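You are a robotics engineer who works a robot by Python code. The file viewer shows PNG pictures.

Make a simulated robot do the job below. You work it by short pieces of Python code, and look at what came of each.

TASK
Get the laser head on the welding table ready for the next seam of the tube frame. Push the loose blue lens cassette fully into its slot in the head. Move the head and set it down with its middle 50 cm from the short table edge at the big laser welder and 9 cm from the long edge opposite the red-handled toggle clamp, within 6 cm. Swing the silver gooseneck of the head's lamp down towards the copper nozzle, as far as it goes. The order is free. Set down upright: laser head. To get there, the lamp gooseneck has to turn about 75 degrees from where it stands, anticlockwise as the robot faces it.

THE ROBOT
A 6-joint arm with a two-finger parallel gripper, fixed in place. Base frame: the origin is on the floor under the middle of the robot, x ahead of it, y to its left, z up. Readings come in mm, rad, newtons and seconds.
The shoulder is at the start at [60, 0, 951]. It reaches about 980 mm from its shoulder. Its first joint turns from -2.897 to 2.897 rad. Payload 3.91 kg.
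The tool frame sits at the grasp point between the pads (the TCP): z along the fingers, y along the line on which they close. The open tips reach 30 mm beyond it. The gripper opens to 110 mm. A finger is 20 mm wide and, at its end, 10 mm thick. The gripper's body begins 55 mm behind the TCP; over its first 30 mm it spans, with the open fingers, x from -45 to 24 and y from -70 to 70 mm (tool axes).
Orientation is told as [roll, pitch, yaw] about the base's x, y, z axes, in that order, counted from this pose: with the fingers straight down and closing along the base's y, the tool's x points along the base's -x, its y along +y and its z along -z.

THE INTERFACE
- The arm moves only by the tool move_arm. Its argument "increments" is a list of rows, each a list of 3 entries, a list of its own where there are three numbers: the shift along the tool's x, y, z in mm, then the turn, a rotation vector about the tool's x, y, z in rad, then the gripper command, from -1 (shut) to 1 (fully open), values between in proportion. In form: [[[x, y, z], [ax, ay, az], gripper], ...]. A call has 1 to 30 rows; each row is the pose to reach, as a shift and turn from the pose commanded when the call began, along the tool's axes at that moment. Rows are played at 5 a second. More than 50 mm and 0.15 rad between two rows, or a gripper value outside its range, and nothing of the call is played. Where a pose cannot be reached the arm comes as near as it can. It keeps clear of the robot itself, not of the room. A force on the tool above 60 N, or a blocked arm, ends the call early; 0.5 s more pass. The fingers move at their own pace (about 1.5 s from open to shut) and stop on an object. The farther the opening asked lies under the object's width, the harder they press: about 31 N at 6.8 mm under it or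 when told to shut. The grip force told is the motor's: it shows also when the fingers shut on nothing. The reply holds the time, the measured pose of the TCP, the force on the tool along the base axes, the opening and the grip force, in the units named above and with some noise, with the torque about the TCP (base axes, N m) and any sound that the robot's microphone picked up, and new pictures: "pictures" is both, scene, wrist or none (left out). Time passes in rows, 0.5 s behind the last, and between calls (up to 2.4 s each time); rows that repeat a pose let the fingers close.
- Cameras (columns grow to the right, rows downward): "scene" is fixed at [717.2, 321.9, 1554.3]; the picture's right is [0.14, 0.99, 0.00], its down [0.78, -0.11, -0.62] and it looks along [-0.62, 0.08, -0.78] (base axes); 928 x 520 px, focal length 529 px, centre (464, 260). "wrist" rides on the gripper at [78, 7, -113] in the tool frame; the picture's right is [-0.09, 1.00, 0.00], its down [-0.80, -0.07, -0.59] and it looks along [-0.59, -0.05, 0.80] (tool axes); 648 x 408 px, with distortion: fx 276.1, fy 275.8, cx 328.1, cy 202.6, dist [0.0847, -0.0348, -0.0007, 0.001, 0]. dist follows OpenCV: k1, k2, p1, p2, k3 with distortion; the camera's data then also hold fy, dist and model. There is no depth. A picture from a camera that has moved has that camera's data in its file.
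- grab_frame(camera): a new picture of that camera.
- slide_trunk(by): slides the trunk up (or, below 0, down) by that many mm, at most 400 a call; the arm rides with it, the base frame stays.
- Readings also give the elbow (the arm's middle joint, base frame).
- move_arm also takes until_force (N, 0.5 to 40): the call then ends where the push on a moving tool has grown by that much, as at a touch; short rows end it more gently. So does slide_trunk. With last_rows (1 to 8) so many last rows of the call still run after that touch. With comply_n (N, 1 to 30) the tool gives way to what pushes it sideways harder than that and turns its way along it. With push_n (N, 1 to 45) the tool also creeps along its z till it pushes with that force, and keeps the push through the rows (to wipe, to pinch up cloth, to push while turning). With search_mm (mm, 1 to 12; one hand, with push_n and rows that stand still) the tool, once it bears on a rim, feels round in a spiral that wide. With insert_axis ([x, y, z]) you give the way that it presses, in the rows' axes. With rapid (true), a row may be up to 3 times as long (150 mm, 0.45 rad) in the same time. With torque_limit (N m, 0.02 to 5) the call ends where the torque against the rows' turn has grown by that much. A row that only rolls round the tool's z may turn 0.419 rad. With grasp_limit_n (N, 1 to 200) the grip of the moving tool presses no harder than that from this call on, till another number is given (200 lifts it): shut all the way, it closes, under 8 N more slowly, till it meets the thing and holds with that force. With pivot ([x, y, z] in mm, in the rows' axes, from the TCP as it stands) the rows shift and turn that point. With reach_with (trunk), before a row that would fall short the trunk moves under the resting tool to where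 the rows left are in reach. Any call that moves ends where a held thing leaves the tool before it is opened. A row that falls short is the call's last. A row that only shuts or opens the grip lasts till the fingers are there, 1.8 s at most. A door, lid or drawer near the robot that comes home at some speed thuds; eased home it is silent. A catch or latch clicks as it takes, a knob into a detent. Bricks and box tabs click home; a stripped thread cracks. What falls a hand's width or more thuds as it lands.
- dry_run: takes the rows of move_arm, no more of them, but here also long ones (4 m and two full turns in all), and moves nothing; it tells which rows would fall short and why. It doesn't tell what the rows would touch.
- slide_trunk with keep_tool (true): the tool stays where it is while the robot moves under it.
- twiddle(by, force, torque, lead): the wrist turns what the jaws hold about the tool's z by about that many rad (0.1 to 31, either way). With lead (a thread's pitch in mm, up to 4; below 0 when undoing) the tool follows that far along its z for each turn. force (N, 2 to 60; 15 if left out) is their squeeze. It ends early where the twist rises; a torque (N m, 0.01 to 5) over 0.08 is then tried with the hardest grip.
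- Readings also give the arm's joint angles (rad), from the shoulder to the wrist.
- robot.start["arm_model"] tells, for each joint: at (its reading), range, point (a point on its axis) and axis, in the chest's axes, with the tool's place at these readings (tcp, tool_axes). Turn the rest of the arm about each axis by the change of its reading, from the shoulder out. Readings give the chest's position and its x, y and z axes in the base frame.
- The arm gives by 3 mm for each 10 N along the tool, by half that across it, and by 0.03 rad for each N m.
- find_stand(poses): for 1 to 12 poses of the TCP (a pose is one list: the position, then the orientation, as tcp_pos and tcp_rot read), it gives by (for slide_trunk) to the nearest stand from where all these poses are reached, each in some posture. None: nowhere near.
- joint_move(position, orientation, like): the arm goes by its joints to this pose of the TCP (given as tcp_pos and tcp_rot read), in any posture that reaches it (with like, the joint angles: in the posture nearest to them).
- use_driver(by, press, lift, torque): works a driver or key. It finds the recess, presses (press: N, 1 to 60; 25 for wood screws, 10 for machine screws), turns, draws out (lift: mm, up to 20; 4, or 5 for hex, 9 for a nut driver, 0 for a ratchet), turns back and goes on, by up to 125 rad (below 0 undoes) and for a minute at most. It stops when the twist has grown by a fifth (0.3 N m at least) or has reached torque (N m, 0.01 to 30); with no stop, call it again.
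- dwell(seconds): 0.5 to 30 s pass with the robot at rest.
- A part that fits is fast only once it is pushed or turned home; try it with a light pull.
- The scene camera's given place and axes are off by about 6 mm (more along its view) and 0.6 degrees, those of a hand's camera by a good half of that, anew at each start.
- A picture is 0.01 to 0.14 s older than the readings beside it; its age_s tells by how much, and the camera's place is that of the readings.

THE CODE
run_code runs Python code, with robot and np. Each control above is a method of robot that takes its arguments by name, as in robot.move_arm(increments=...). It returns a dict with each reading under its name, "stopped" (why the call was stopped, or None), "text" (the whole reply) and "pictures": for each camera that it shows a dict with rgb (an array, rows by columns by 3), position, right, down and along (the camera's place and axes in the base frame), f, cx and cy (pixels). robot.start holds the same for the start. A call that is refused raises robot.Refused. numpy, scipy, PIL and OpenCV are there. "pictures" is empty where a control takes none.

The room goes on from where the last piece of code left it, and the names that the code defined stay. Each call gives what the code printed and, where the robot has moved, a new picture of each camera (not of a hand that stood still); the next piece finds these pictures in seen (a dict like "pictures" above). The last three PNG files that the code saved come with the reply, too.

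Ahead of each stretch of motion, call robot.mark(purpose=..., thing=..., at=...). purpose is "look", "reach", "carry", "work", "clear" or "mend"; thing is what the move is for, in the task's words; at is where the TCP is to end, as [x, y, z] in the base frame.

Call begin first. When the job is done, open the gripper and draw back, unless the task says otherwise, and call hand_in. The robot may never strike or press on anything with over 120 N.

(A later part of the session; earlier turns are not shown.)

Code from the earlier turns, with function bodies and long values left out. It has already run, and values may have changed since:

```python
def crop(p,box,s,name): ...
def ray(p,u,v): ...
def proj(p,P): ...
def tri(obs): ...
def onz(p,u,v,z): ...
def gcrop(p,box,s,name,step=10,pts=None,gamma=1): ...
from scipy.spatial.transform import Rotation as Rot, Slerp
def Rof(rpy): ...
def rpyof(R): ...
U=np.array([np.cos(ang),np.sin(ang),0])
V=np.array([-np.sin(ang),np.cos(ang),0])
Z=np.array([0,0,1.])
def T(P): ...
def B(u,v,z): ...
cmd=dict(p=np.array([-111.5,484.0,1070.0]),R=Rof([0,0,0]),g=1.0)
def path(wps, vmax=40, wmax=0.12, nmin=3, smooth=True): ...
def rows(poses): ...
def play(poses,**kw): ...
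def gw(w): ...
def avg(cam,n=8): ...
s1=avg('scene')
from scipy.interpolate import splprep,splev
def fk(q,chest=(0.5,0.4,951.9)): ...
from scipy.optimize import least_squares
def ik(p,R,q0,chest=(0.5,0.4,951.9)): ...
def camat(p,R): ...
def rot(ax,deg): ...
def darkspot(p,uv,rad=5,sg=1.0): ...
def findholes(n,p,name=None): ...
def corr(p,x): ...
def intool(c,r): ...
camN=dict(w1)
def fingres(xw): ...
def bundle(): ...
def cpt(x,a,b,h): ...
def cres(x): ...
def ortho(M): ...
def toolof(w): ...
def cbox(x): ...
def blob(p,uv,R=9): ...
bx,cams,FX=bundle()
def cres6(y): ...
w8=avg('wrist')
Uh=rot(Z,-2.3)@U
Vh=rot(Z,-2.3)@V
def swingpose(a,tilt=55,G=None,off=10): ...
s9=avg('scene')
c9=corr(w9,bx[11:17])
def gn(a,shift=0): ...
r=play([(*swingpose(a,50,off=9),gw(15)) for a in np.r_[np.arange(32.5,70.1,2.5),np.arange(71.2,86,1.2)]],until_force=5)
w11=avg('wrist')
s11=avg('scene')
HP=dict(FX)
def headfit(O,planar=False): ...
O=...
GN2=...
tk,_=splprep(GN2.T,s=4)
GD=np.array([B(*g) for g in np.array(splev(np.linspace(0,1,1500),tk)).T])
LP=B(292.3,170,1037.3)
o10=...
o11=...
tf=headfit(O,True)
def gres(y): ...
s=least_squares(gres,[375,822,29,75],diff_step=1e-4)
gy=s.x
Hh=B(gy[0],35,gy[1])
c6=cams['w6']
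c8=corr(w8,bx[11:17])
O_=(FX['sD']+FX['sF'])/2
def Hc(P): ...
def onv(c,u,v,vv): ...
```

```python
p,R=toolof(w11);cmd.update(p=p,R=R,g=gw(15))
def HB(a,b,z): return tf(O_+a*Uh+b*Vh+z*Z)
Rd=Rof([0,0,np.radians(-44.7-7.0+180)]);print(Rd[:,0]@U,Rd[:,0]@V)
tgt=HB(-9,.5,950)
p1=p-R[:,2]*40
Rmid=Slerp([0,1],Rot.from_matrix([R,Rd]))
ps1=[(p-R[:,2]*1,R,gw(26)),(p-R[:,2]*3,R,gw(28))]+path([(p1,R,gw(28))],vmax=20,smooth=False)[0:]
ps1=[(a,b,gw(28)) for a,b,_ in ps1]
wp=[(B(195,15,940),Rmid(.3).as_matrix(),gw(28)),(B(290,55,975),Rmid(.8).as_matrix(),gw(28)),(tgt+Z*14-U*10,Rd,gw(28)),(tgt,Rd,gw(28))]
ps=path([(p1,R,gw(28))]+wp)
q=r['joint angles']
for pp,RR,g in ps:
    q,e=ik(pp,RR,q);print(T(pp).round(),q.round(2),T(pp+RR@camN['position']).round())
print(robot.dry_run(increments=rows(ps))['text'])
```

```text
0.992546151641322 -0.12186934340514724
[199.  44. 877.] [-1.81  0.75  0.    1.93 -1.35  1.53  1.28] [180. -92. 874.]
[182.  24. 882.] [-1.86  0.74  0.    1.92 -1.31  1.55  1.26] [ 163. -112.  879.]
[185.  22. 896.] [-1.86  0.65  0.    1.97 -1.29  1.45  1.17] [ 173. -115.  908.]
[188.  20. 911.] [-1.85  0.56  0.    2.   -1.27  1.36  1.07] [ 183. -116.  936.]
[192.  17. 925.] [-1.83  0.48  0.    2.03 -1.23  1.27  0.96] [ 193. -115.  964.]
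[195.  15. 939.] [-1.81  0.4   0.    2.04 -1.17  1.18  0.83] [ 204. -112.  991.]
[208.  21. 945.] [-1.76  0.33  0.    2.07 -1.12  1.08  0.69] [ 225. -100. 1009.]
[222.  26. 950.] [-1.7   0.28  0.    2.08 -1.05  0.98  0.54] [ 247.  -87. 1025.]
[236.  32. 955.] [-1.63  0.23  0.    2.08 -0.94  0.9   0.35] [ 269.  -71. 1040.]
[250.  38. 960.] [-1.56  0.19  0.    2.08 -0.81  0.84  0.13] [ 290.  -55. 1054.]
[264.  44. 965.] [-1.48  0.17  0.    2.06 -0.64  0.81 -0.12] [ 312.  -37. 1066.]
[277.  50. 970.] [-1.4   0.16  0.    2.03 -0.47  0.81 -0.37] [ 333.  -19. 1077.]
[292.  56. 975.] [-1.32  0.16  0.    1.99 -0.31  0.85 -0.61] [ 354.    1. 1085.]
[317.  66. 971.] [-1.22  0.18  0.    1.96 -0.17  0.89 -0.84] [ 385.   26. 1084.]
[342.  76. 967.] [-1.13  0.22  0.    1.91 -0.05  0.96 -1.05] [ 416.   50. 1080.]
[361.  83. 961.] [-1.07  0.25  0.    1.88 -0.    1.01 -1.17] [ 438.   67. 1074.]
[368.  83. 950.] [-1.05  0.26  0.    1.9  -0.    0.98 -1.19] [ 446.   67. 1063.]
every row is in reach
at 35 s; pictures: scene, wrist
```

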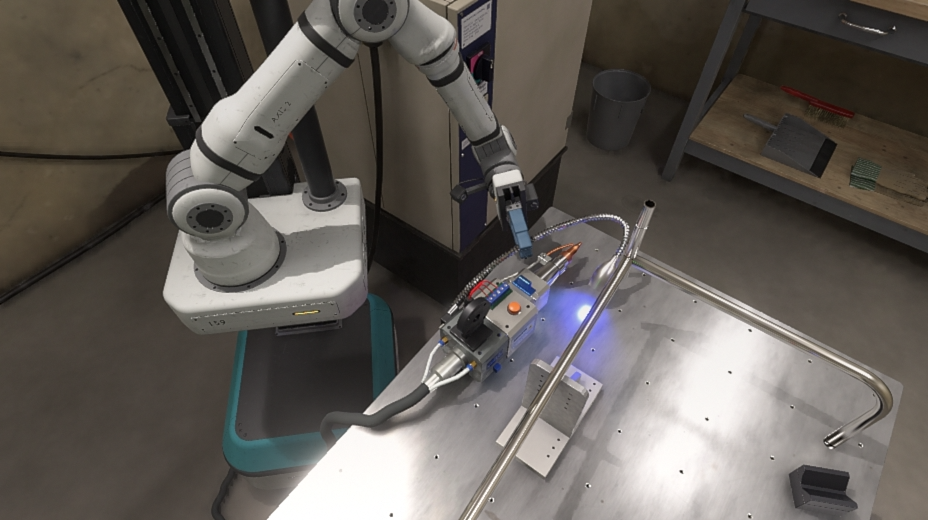

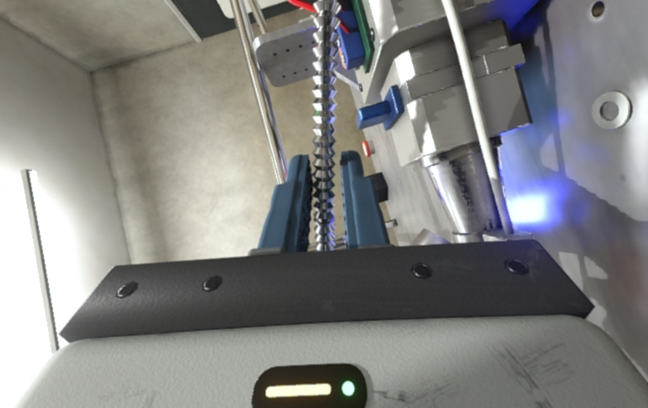

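```python
p1=p-R[:,2]*46
robot.mark(purpose='clear',thing='lamp gooseneck',at=p1.tolist())
r=play([(p-R[:,2]*d,R,gw(28)) for d in(0.5,3,14,32,46)])
robot.mark(purpose='reach',thing='laser head',at=tgt.tolist())
r=play(path(wp))
w12=avg('wrist');s12=avg('scene');c12=corr(w12,bx[11:17]);p,R=toolof(w12);print(T(p),rpyof(R),T(cmd['p']),rpyof(cmd['R']))
disc=[HB(1.5+31.5*np.cos(t),b,875+31.5*np.sin(t)) for t in np.radians(np.arange(0,150,20)) for b in(-6,7)]
gcrop(w12,(220,10,440,250),5,'a.png',pts=proj(c12,np.array(disc+[tf(x) for x in FX.values()])))
def neck(t,a): return np.array([t(Hh+rot(Vh,-a)@(g-Hh)) for g in list(GD[::100])+[LP]])
gcrop(s12,(420,170,660,400),5,'b.png',step=20,pts=proj(cams['s'],np.r_[neck(tf,75.6),[tf(x) for x in HP.values()]]))
```

```text
clock: 36.5
tcp_pos: [113.5, 496.9, 880.9]
tcp_rot: [-1.442, -0.149, 1.613]
contact_force: [-0.1, -0.2, 0.9]
moment: [-0.01, -0.01, -0.02]
width: 27.8
finger_force: 0.0
joint angles: [-1.871, 0.75, 0.0, 1.906, -1.302, 1.566, 1.251]
elbow: [-28.2, 289.1, 1218.8]
joints allow a turn about the tool's z of: [1.745, -4.189]
trunk travel left (down, up): [-376.0, 234.0]
chest position: [0.6, 0.4, 951.9]
chest axes: [[1.0, 0.0, 0.0], [0.0, 1.0, -0.0001], [0.0, 0.0001, 1.0]]
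stopped: None  uvz [176.608  21.279 880.9  ]
clock: 40.2
tcp_pos: [294.7, 409.2, 952.9]
tcp_rot: [-0.002, 0.01, 2.238]
contact_force: [0.4, -0.7, 0.1]
moment: [0.0, 0.01, 0.01]
width: 27.8
finger_force: 0.0
joint angles: [-1.056, 0.26, 0.0, 1.885, -0.012, 0.998, -1.176]
elbow: [128.7, 123.1, 1328.3]
joints allow a turn about the tool's z of: [4.189, -1.745]
trunk travel left (down, up): [-376.0, 234.0]
chest position: [0.5, 0.3, 952.0]
chest axes: [[1.0, 0.0, 0.0001], [0.0, 1.0, 0.0], [-0.0001, 0.0, 1.0]]
stopped: None  uvz [367.092  86.397 952.9  ]
[367.655  82.862 954.083] [-0.003  0.011  2.239] [368.484  82.74  950.005] [0.    0.    2.239]
at 40 s; pictures: scene, wrist, a.png, b.png
```

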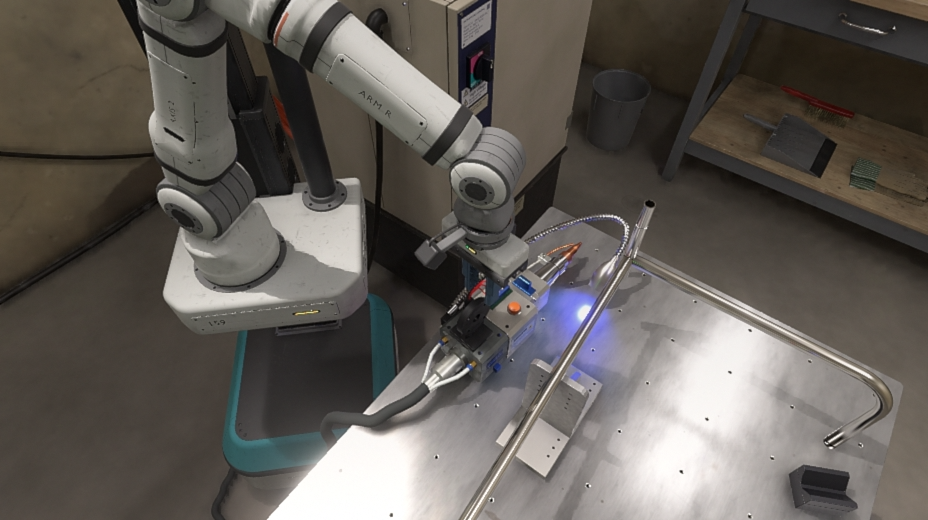

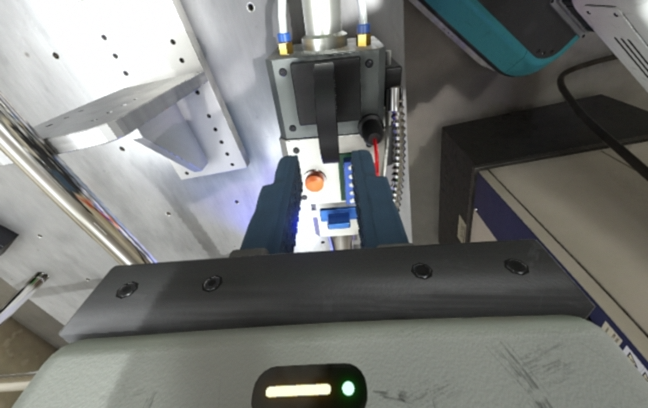

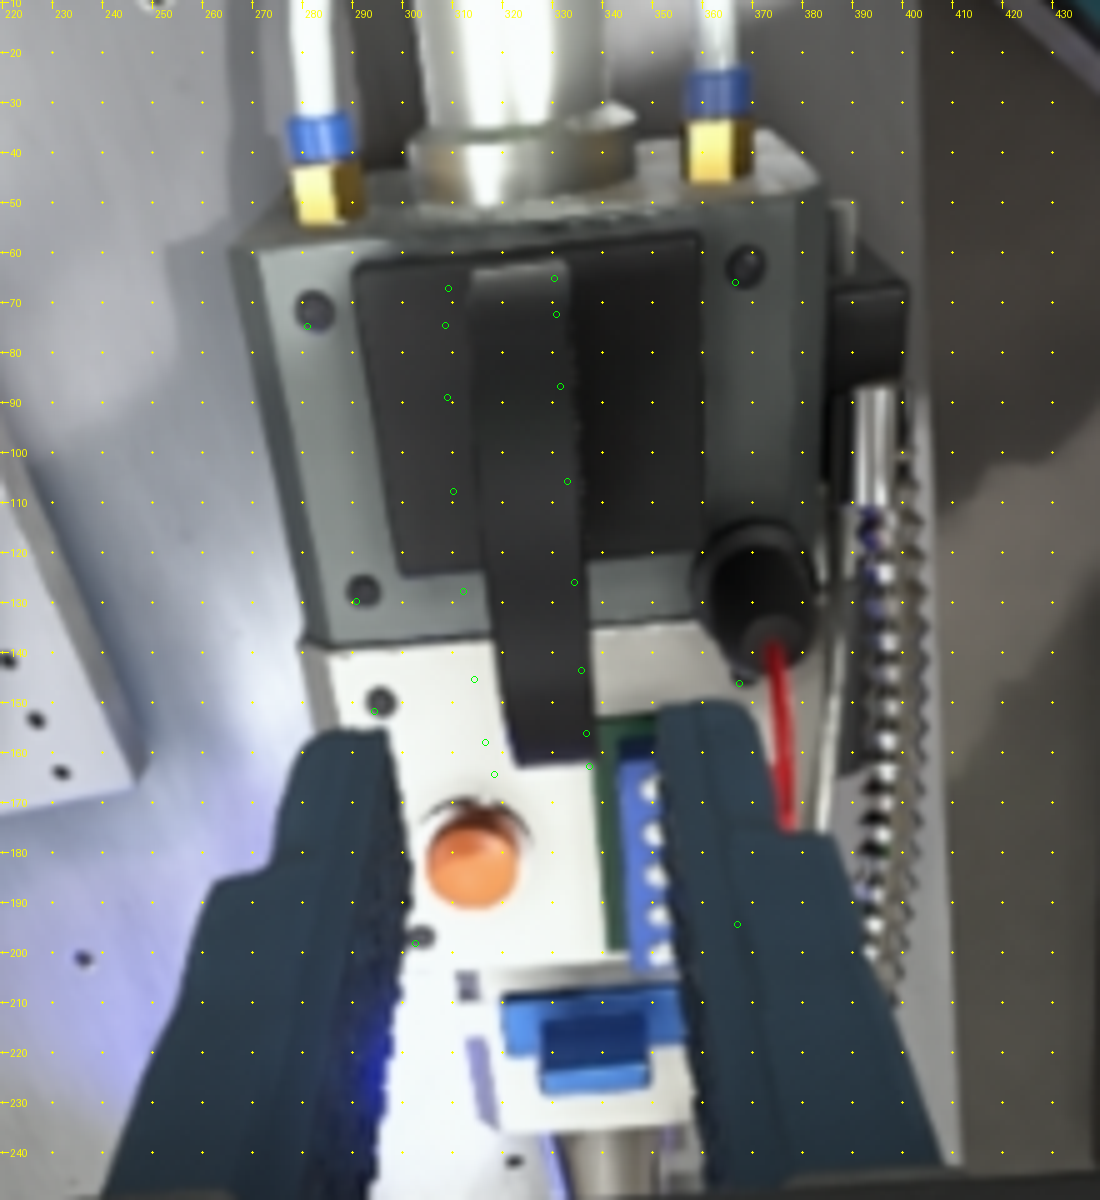

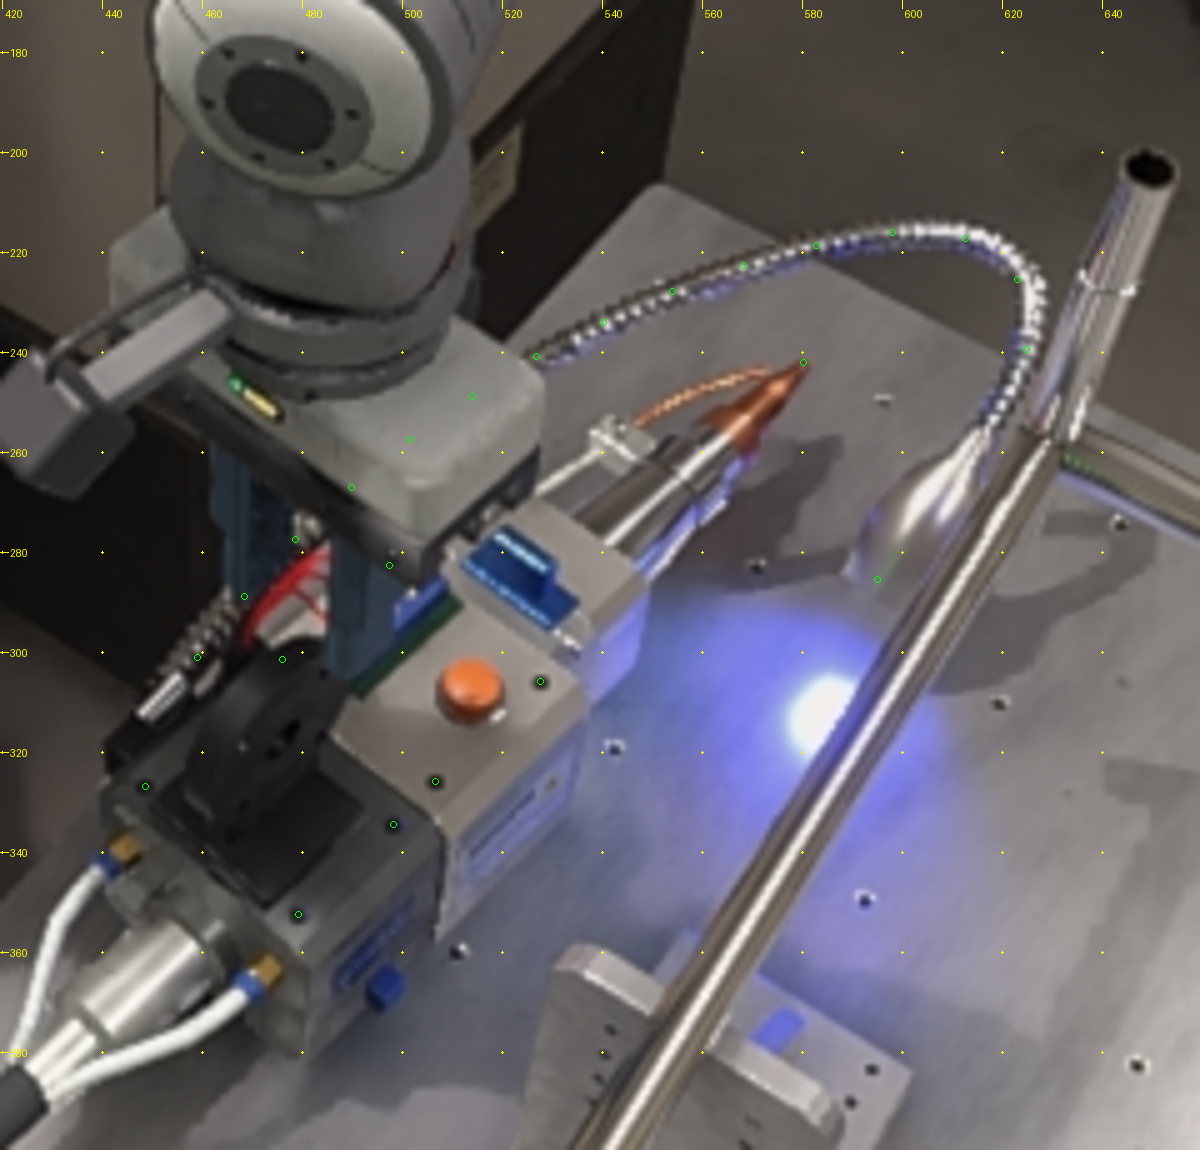

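```python
cmd.update(p=p,R=R)
tgt=HB(-8.5,-1.3,877)
robot.mark(purpose='reach',thing='laser head',at=tgt.tolist())
ps=path([(tgt+Z*55,Rd,gw(26)),(tgt,Rd,gw(24))],vmax=24)
ps+=[(tgt,Rd,-1)]
r=play(ps)
w13=avg('wrist');s13=avg('scene');p13,R13=toolof(w13);print(T(p13),rpyof(R13))
gcrop(s13,(420,200,660,400),5,'b.png',step=20,pts=proj(cams['s'],np.r_[neck(tf,75.6),[tf(x) for x in HP.values()]]))
```

```text
clock: 42.5
tcp_pos: [292.9, 404.9, 875.0]
tcp_rot: [0.0, 0.007, 2.24]
contact_force: [0.2, -0.5, 1.7]
moment: [-0.01, -0.05, -0.12]
width: 12.1
finger_force: 30.7
joint angles: [-1.052, 0.361, 0.0, 1.981, -0.007, 0.801, -1.183]
elbow: [148.6, 155.6, 1312.1]
joints allow a turn about the tool's z of: [4.189, -1.745]
trunk travel left (down, up): [-376.0, 234.0]
chest position: [0.6, 0.4, 951.9]
chest axes: [[1.0, 0.0, 0.0], [0.0, 1.0, -0.0001], [0.0, 0.0001, 1.0]]
stopped: None  uvz [368.837  82.074 875.   ]
[368.669  82.145 876.299] [0.002 0.005 2.242]
at 43 s; pictures: scene, wrist, b.png
```

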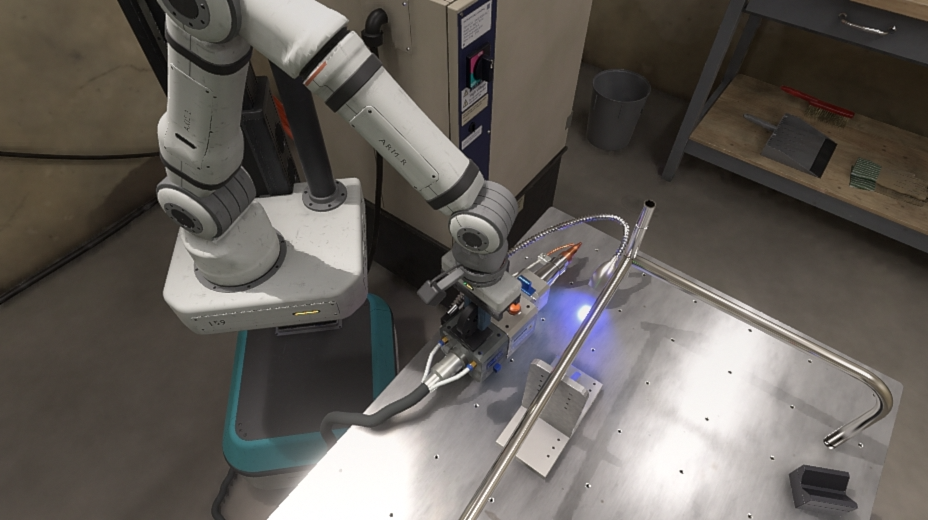

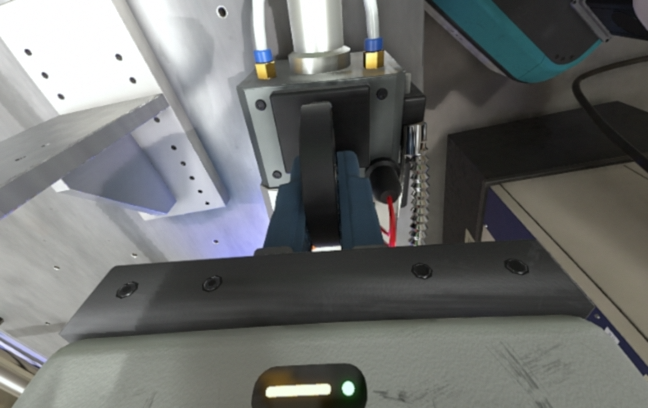

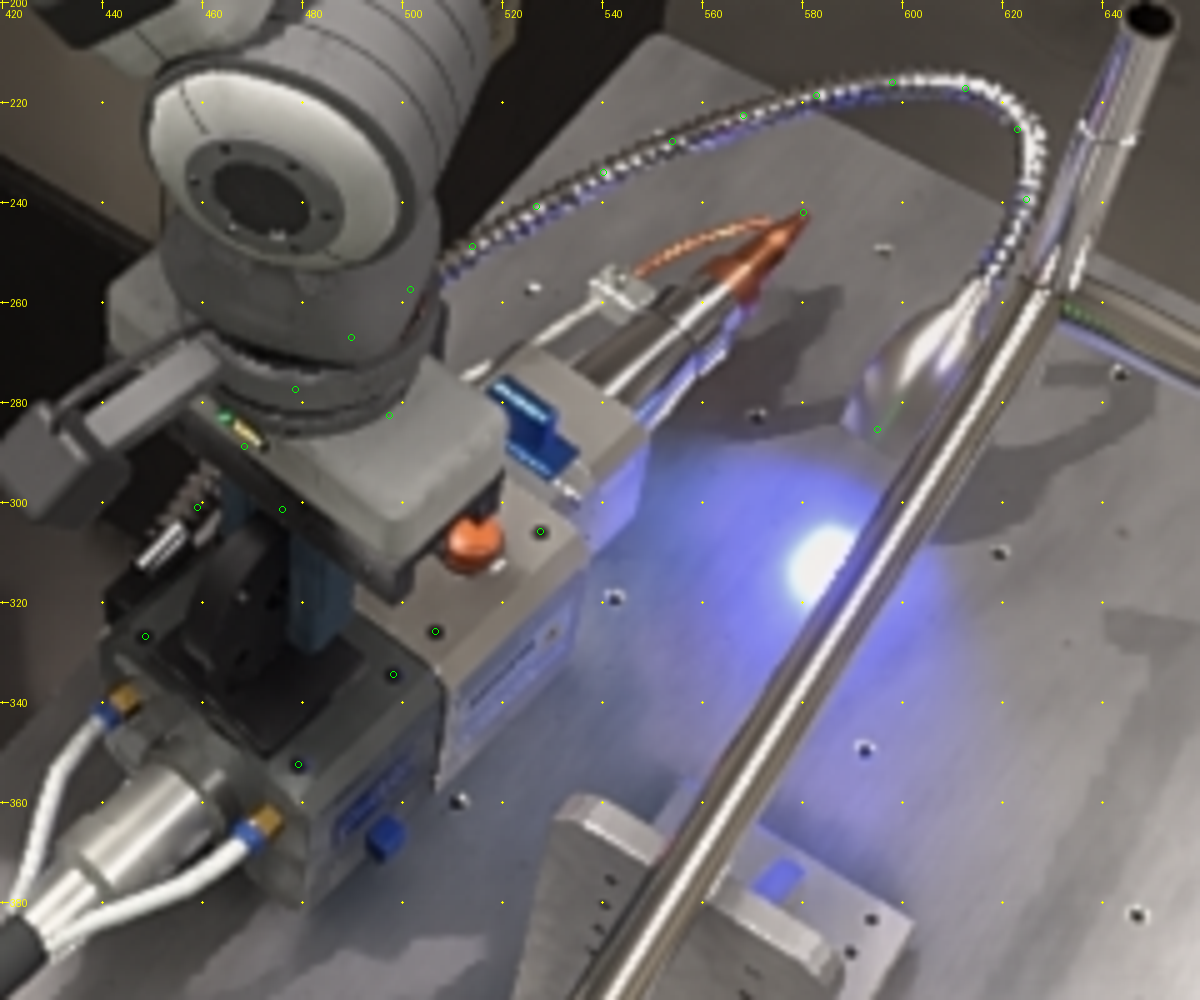

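```python
pG=cmd['p'].copy();Rf=rot(Z,6.7)@Rd;pF=B(555,93,877)
robot.mark(purpose='carry',thing='laser head',at=pF.tolist())
r=play([(pG+Z*d,rot(Z,a)@Rd,-1) for d,a in((2,0),(6,0),(11,.3),(16,1),(19,1.8))])
w14=avg('wrist');s14=avg('scene');p,R=toolof(w14);print(T(p),rpyof(R))
t2=lambda P: p+R@R13.T@(tf(P)-p13)
gcrop(s14,(420,190,660,400),5,'b.png',step=20,pts=proj(cams['s'],np.r_[neck(t2,75.6),[t2(x) for x in HP.values()]]))
for uv in[(261,104.5),(382,94),(277,174)]: print(blob(w13,uv),blob(w14,uv))
```

```text
clock: 43.9
tcp_pos: [292.1, 406.5, 884.9]
tcp_rot: [0.002, 0.018, 2.263]
contact_force: [-1.7, 0.0, -24.6]
moment: [-0.3, -0.26, -0.25]
width: 11.1
finger_force: 31.3
joint angles: [-1.058, 0.344, 0.0, 1.972, -0.023, 0.831, -1.19]
elbow: [144.8, 150.4, 1316.5]
joints allow a turn about the tool's z of: [4.189, -1.745]
trunk travel left (down, up): [-376.0, 234.0]
chest position: [0.6, 0.8, 951.0]
chest axes: [[1.0, 0.0, -0.0008], [0.0, 1.0, -0.0011], [0.0008, 0.0011, 1.0]]
stopped: None  uvz [367.143  82.649 884.9  ]
[368.91   82.08  885.341] [0.001 0.016 2.26 ]
(np.float64(260.6373626373626), np.float64(104.42857142857143)) (np.float64(261.20152091254755), np.float64(106.0190114068441))
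(np.float64(381.1284403669725), np.float64(93.44954128440367)) (np.float64(382.62406015037595), np.float64(95.9360902255639))
(np.float64(276.7894736842105), np.float64(173.98245614035088)) (np.float64(276.93023255813955), np.float64(174.33488372093024))
at 44 s; pictures: scene, wrist, b.png
```

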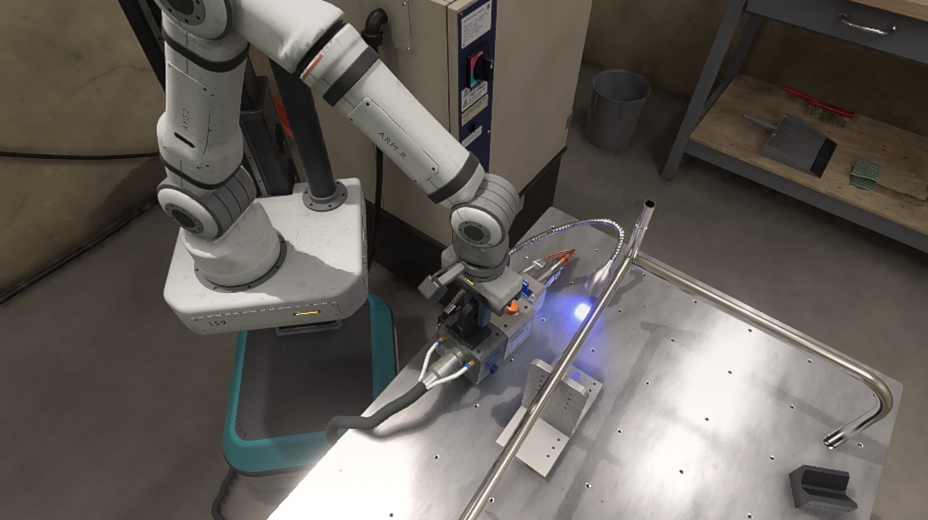

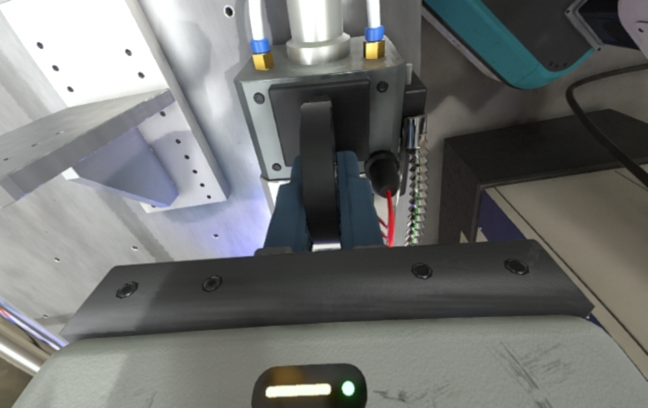

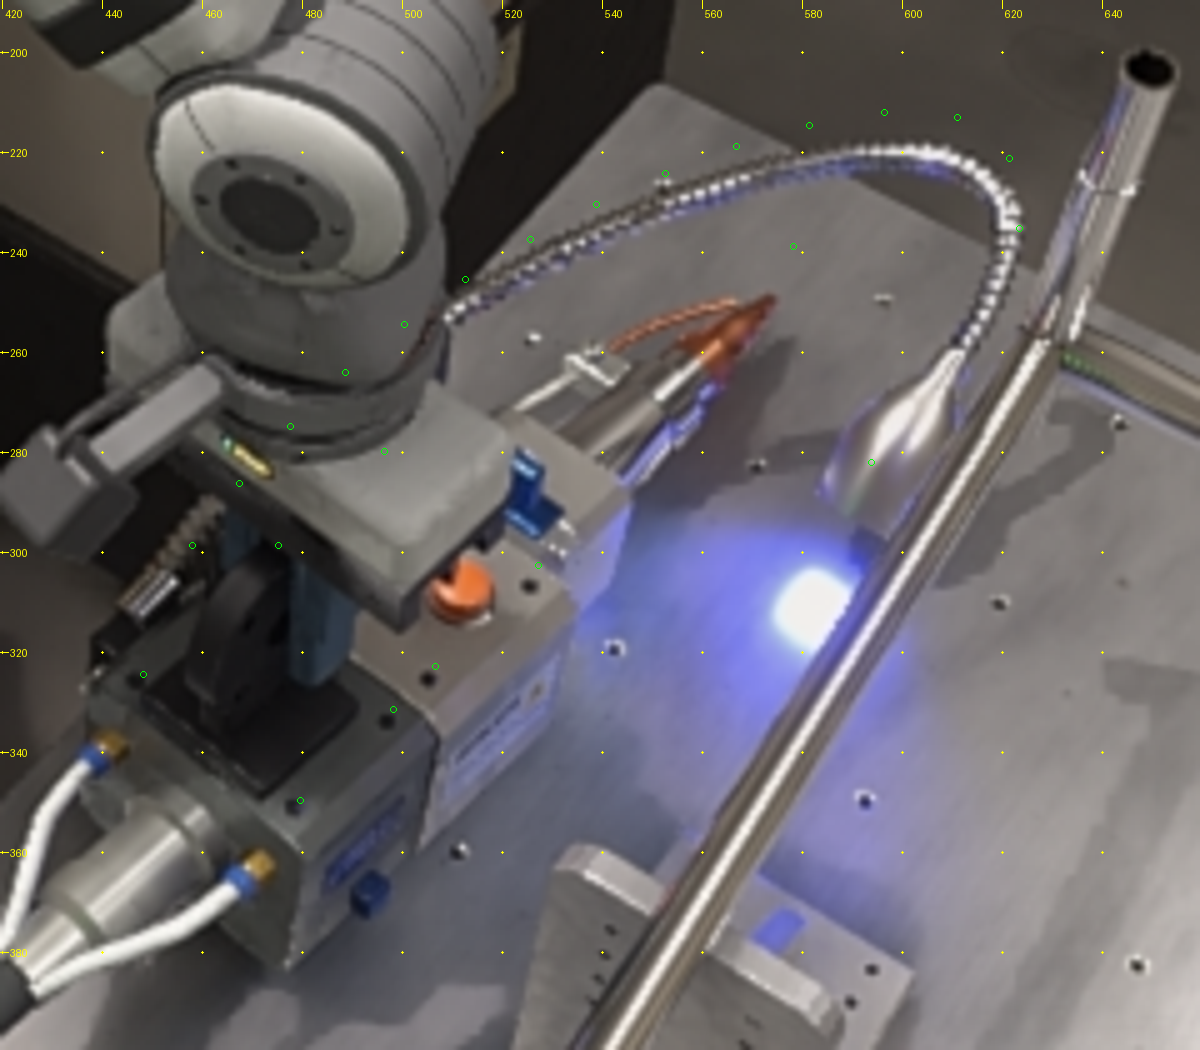

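```python
c14=corr(w14,bx[11:17]);c13=corr(w13,bx[11:17])
O13=[(cams['s'],k,blob(s13,uv,4)) for k,uv in dict(sA=(528,306),sB=(506.7,326),sD=(498,334.5),sE=(479,352.6)).items()]+[(cams['s'],'tip',(580,242.3))]+[(c13,k,blob(w13,uv,10)) for k,uv in dict(sE=(261,104.5),sF=(382,94),sD=(277,174)).items()]
t13=headfit(O13)
O14=[(cams['s'],k,blob(s14,uv,4)) for k,uv in dict(sA=(525.4,306.6),sB=(505,325.3),sD=(497,333.7),sE=(478.2,351)).items()]+[(cams['s'],'tip',(573.7,249))]+[(c14,k,blob(w14,uv,10)) for k,uv in dict(sE=(259.5,98),sF=(382,86.5),sD=(276,166)).items()]
t14=headfit(O14)
for a,b in[(-102,-33),(-102,33),(28,-33),(28,33)]:
    P=O_+a*Uh+b*Vh+750*Z;print(T(t13(P)),T(t14(P)))
print('lamp',T(neck(t14,75.6)[-1]))
gcrop(s14,(420,190,660,400),5,'b.png',step=20,pts=proj(cams['s'],np.r_[neck(t14,75.6),[t14(x) for x in HP.values()]]))
```

```text
[ 2.478 -4.164 -0.518  0.775  0.218 -4.752] 0.779521323001461
[13.605 -5.972  4.042  0.468 -4.562 -3.683] 0.9310461578975264
[273.091  61.699 749.344] [284.871  58.802 749.202]
[281.195 127.194 750.213] [291.717 124.439 750.118]
[402.107  45.744 748.708] [413.754  45.218 759.436]
[410.211 111.239 749.578] [420.599 110.856 760.352]
lamp [162.482 181.432 778.389]
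at 44 s; pictures: b.png
```

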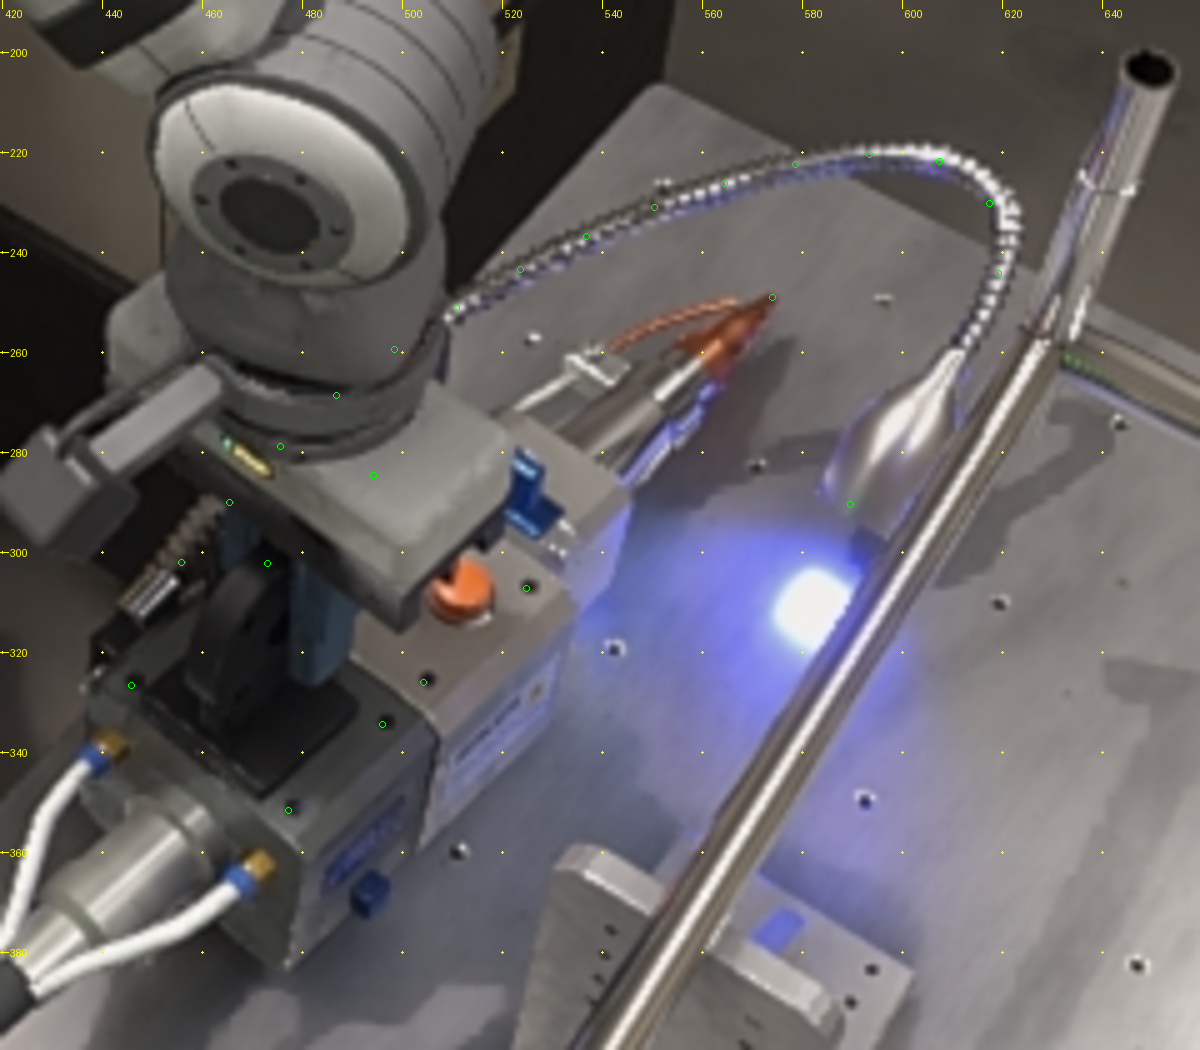

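```python
zc=cmd['p'][2]
Rf=rot(Z,6.9)@Rd
ps=path([(B(430,85,zc),rot(Z,6)@Rd,-1),(B(545,93,zc),Rf,-1)],vmax=15)
r=play(ps)
w15=avg('wrist');s15=avg('scene');p15,R15=toolof(w15);p14,R14=toolof(w14);print(T(p15),rpyof(R15))
t3=lambda P: p15+R15@R14.T@(t14(P)-p14)
gcrop(s15,(320,260,600,500),4.5,'b.png',step=20,pts=proj(cams['s'],np.r_[neck(t3,75.6),[t3(x) for x in HP.values()]]))
```

```text
clock: 47.2
tcp_pos: [428.1, 291.2, 894.5]
tcp_rot: [0.008, 0.008, 2.337]
contact_force: [-2.4, -1.2, -27.1]
moment: [-0.05, 0.03, -0.72]
width: 13.0
finger_force: 31.2
joint angles: [-0.674, 0.333, 0.0, 1.96, -0.01, 0.853, -1.658]
elbow: [187.7, 103.3, 1318.6]
joints allow a turn about the tool's z of: [4.712, -1.222]
trunk travel left (down, up): [-376.0, 234.0]
chest position: [1.0, 0.6, 951.1]
chest axes: [[1.0, 0.0, -0.0013], [0.0, 1.0, -0.0008], [0.0013, 0.0008, 1.0]]
stopped: None  uvz [544.913  96.355 894.5  ]
[544.987  96.065 894.208] [0.008 0.007 2.338]
at 47 s; pictures: scene, wrist, b.png
```

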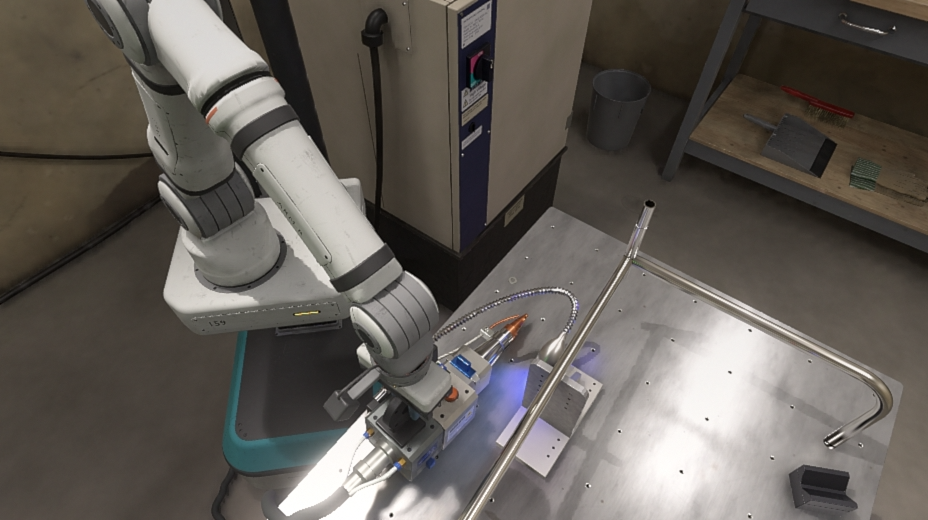

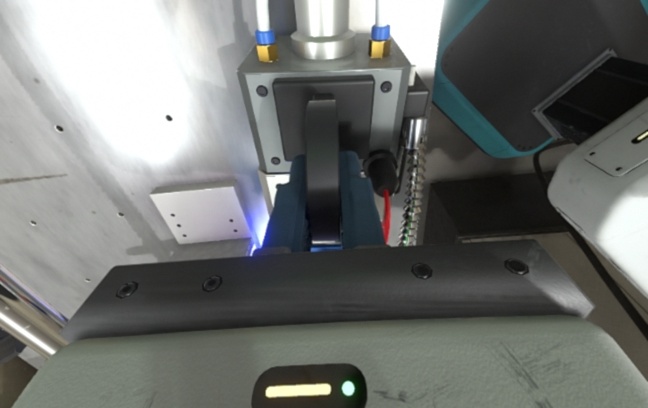

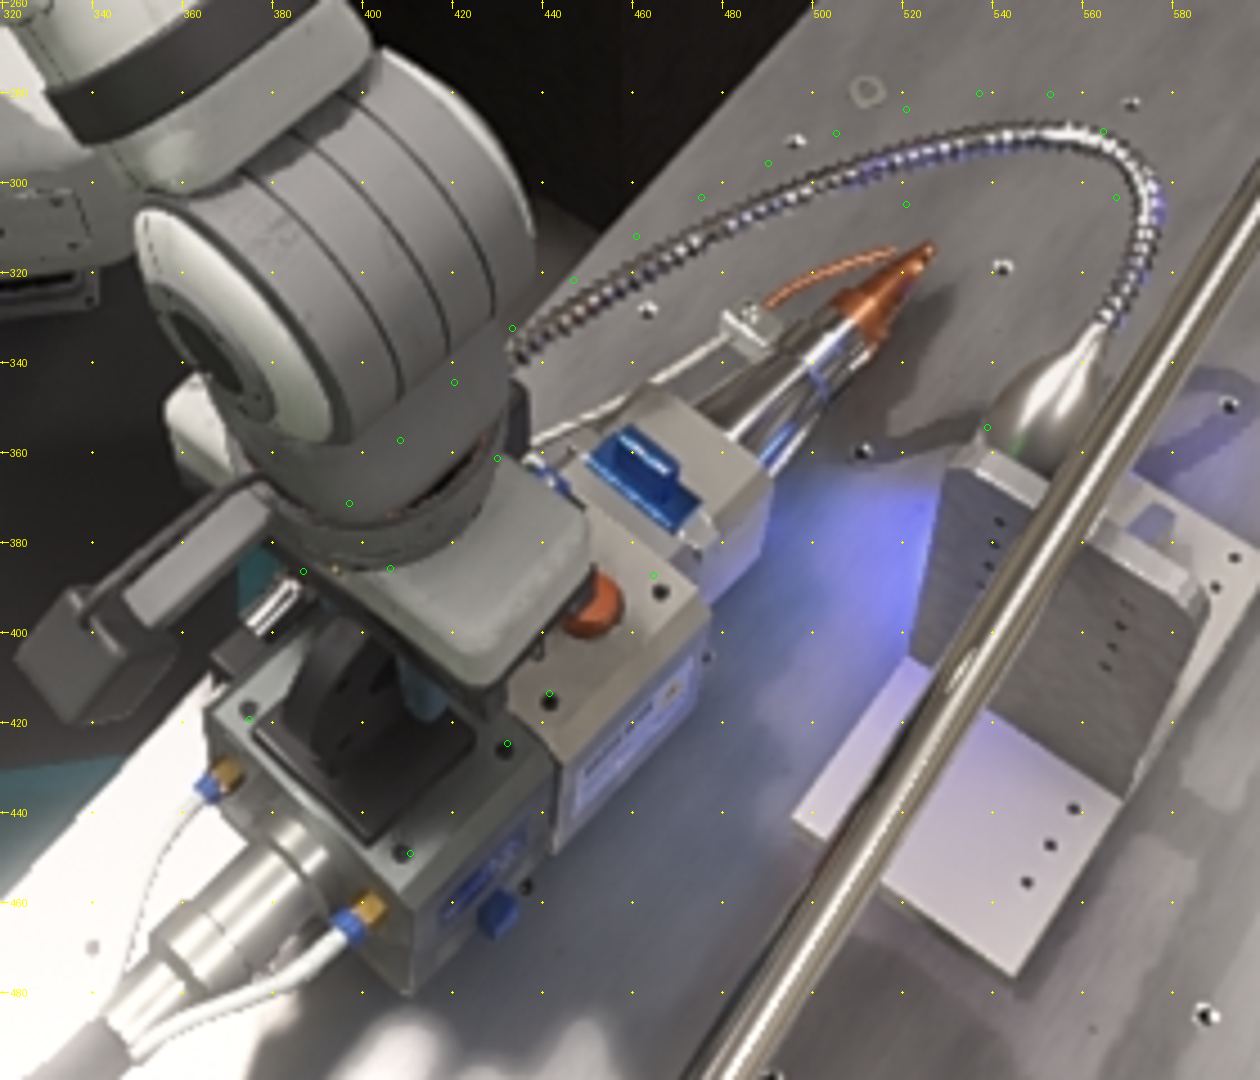

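```python
c15=corr(w15,bx[11:17])
O15=[(cams['s'],k,blob(s15,uv,4)) for k,uv in dict(sA=(466.3,391),sB=(441.6,415.7),sD=(431.7,426),sE=(408.7,449),sF=(374.7,417)).items()]+[(cams['s'],'tip',(526.2,314.3))]+[(c15,k,blob(w15,uv,10)) for k,uv in dict(sE=(262,91),sF=(386,87),sD=(275,160.5)).items()]
t15=headfit(O15)
for a,b in[(-102,-33),(-102,33),(28,-33),(28,33)]:
    P=O_+a*Uh+b*Vh+750*Z;print(T(t15(P)))
def neckfit(t,o):
    def f(y):
        P=Hh+(GD-Hh)@rot(Vh,-y[0]).T;A=np.array([t(Hh+e)-t(Hh) for e in np.eye(3)]);q=proj(cams['s'],t(Hh)+(P-Hh)@A);res=[]
        for uv in o:
            i=min(np.linalg.norm(q-uv,axis=1).argmin(),len(q)-2);tt=q[i+1]-q[i];tt/=np.linalg.norm(tt);e=np.array(uv)-q[i];res.append(tt[0]*e[1]-tt[1]*e[0])
        return np.array(res)
    s=least_squares(f,[75],diff_step=1e-4);print('neck',s.x,s.fun.round(1));return s.x[0]
a=neckfit(t15,[(436,336.5),(452,326),(474,313),(490,304.5),(510,297.5),(530,292),(548,289.3),(562,290.5),(571,296.5),(574.5,305),(572.5,318),(566,330)])
print('lamp',T(neck(t15,a)[-1]),T(neck(t15,a)[-2]),'tip',T(t15(HP['tip'])))
gcrop(s15,(480,270,620,420),8,'b.png',step=20,pts=proj(cams['s'],np.r_[neck(t15,75.6),[t15(x) for x in HP.values()]]))
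gcrop(s1,(480,270,620,420),8,'a.png',step=20)
gcrop(s15,(230,400,420,520),6,'c.png',step=20,gamma=1.5)
print('bracket holes',[ (np.round(blob(s1,uv,3),2),np.round(blob(s15,uv,3),2)) for uv in[(558,439),(547.7,455.5),(594,383)]])
```

```text
[146.446  -2.806 118.188 -29.716  72.007  -4.71 ] 27.49383719651189
[464.382  80.937 930.836]
[450.761 138.219 901.016]
[507.377  32.486 818.124]
[493.756  89.768 788.304]
neck [103.457] [ -1.4  -3.   -5.7  -7.9  -8.4  -8.1  -5.9  -1.4   6.3  -4.  -16.1 -26.2]
lamp [349.339 187.71  945.761] [ 350.711  232.608 1030.522] tip [ 431.401  194.582 1092.716]
bracket holes [(array([558.2, 439.4]), array([558.2, 439.4])), (array([547.5, 455.5]), array([547.5, 455.5])), (array([593.8, 383.6]), array([593.8, 383.6]))]
at 47 s; pictures: b.png, a.png, c.png
```

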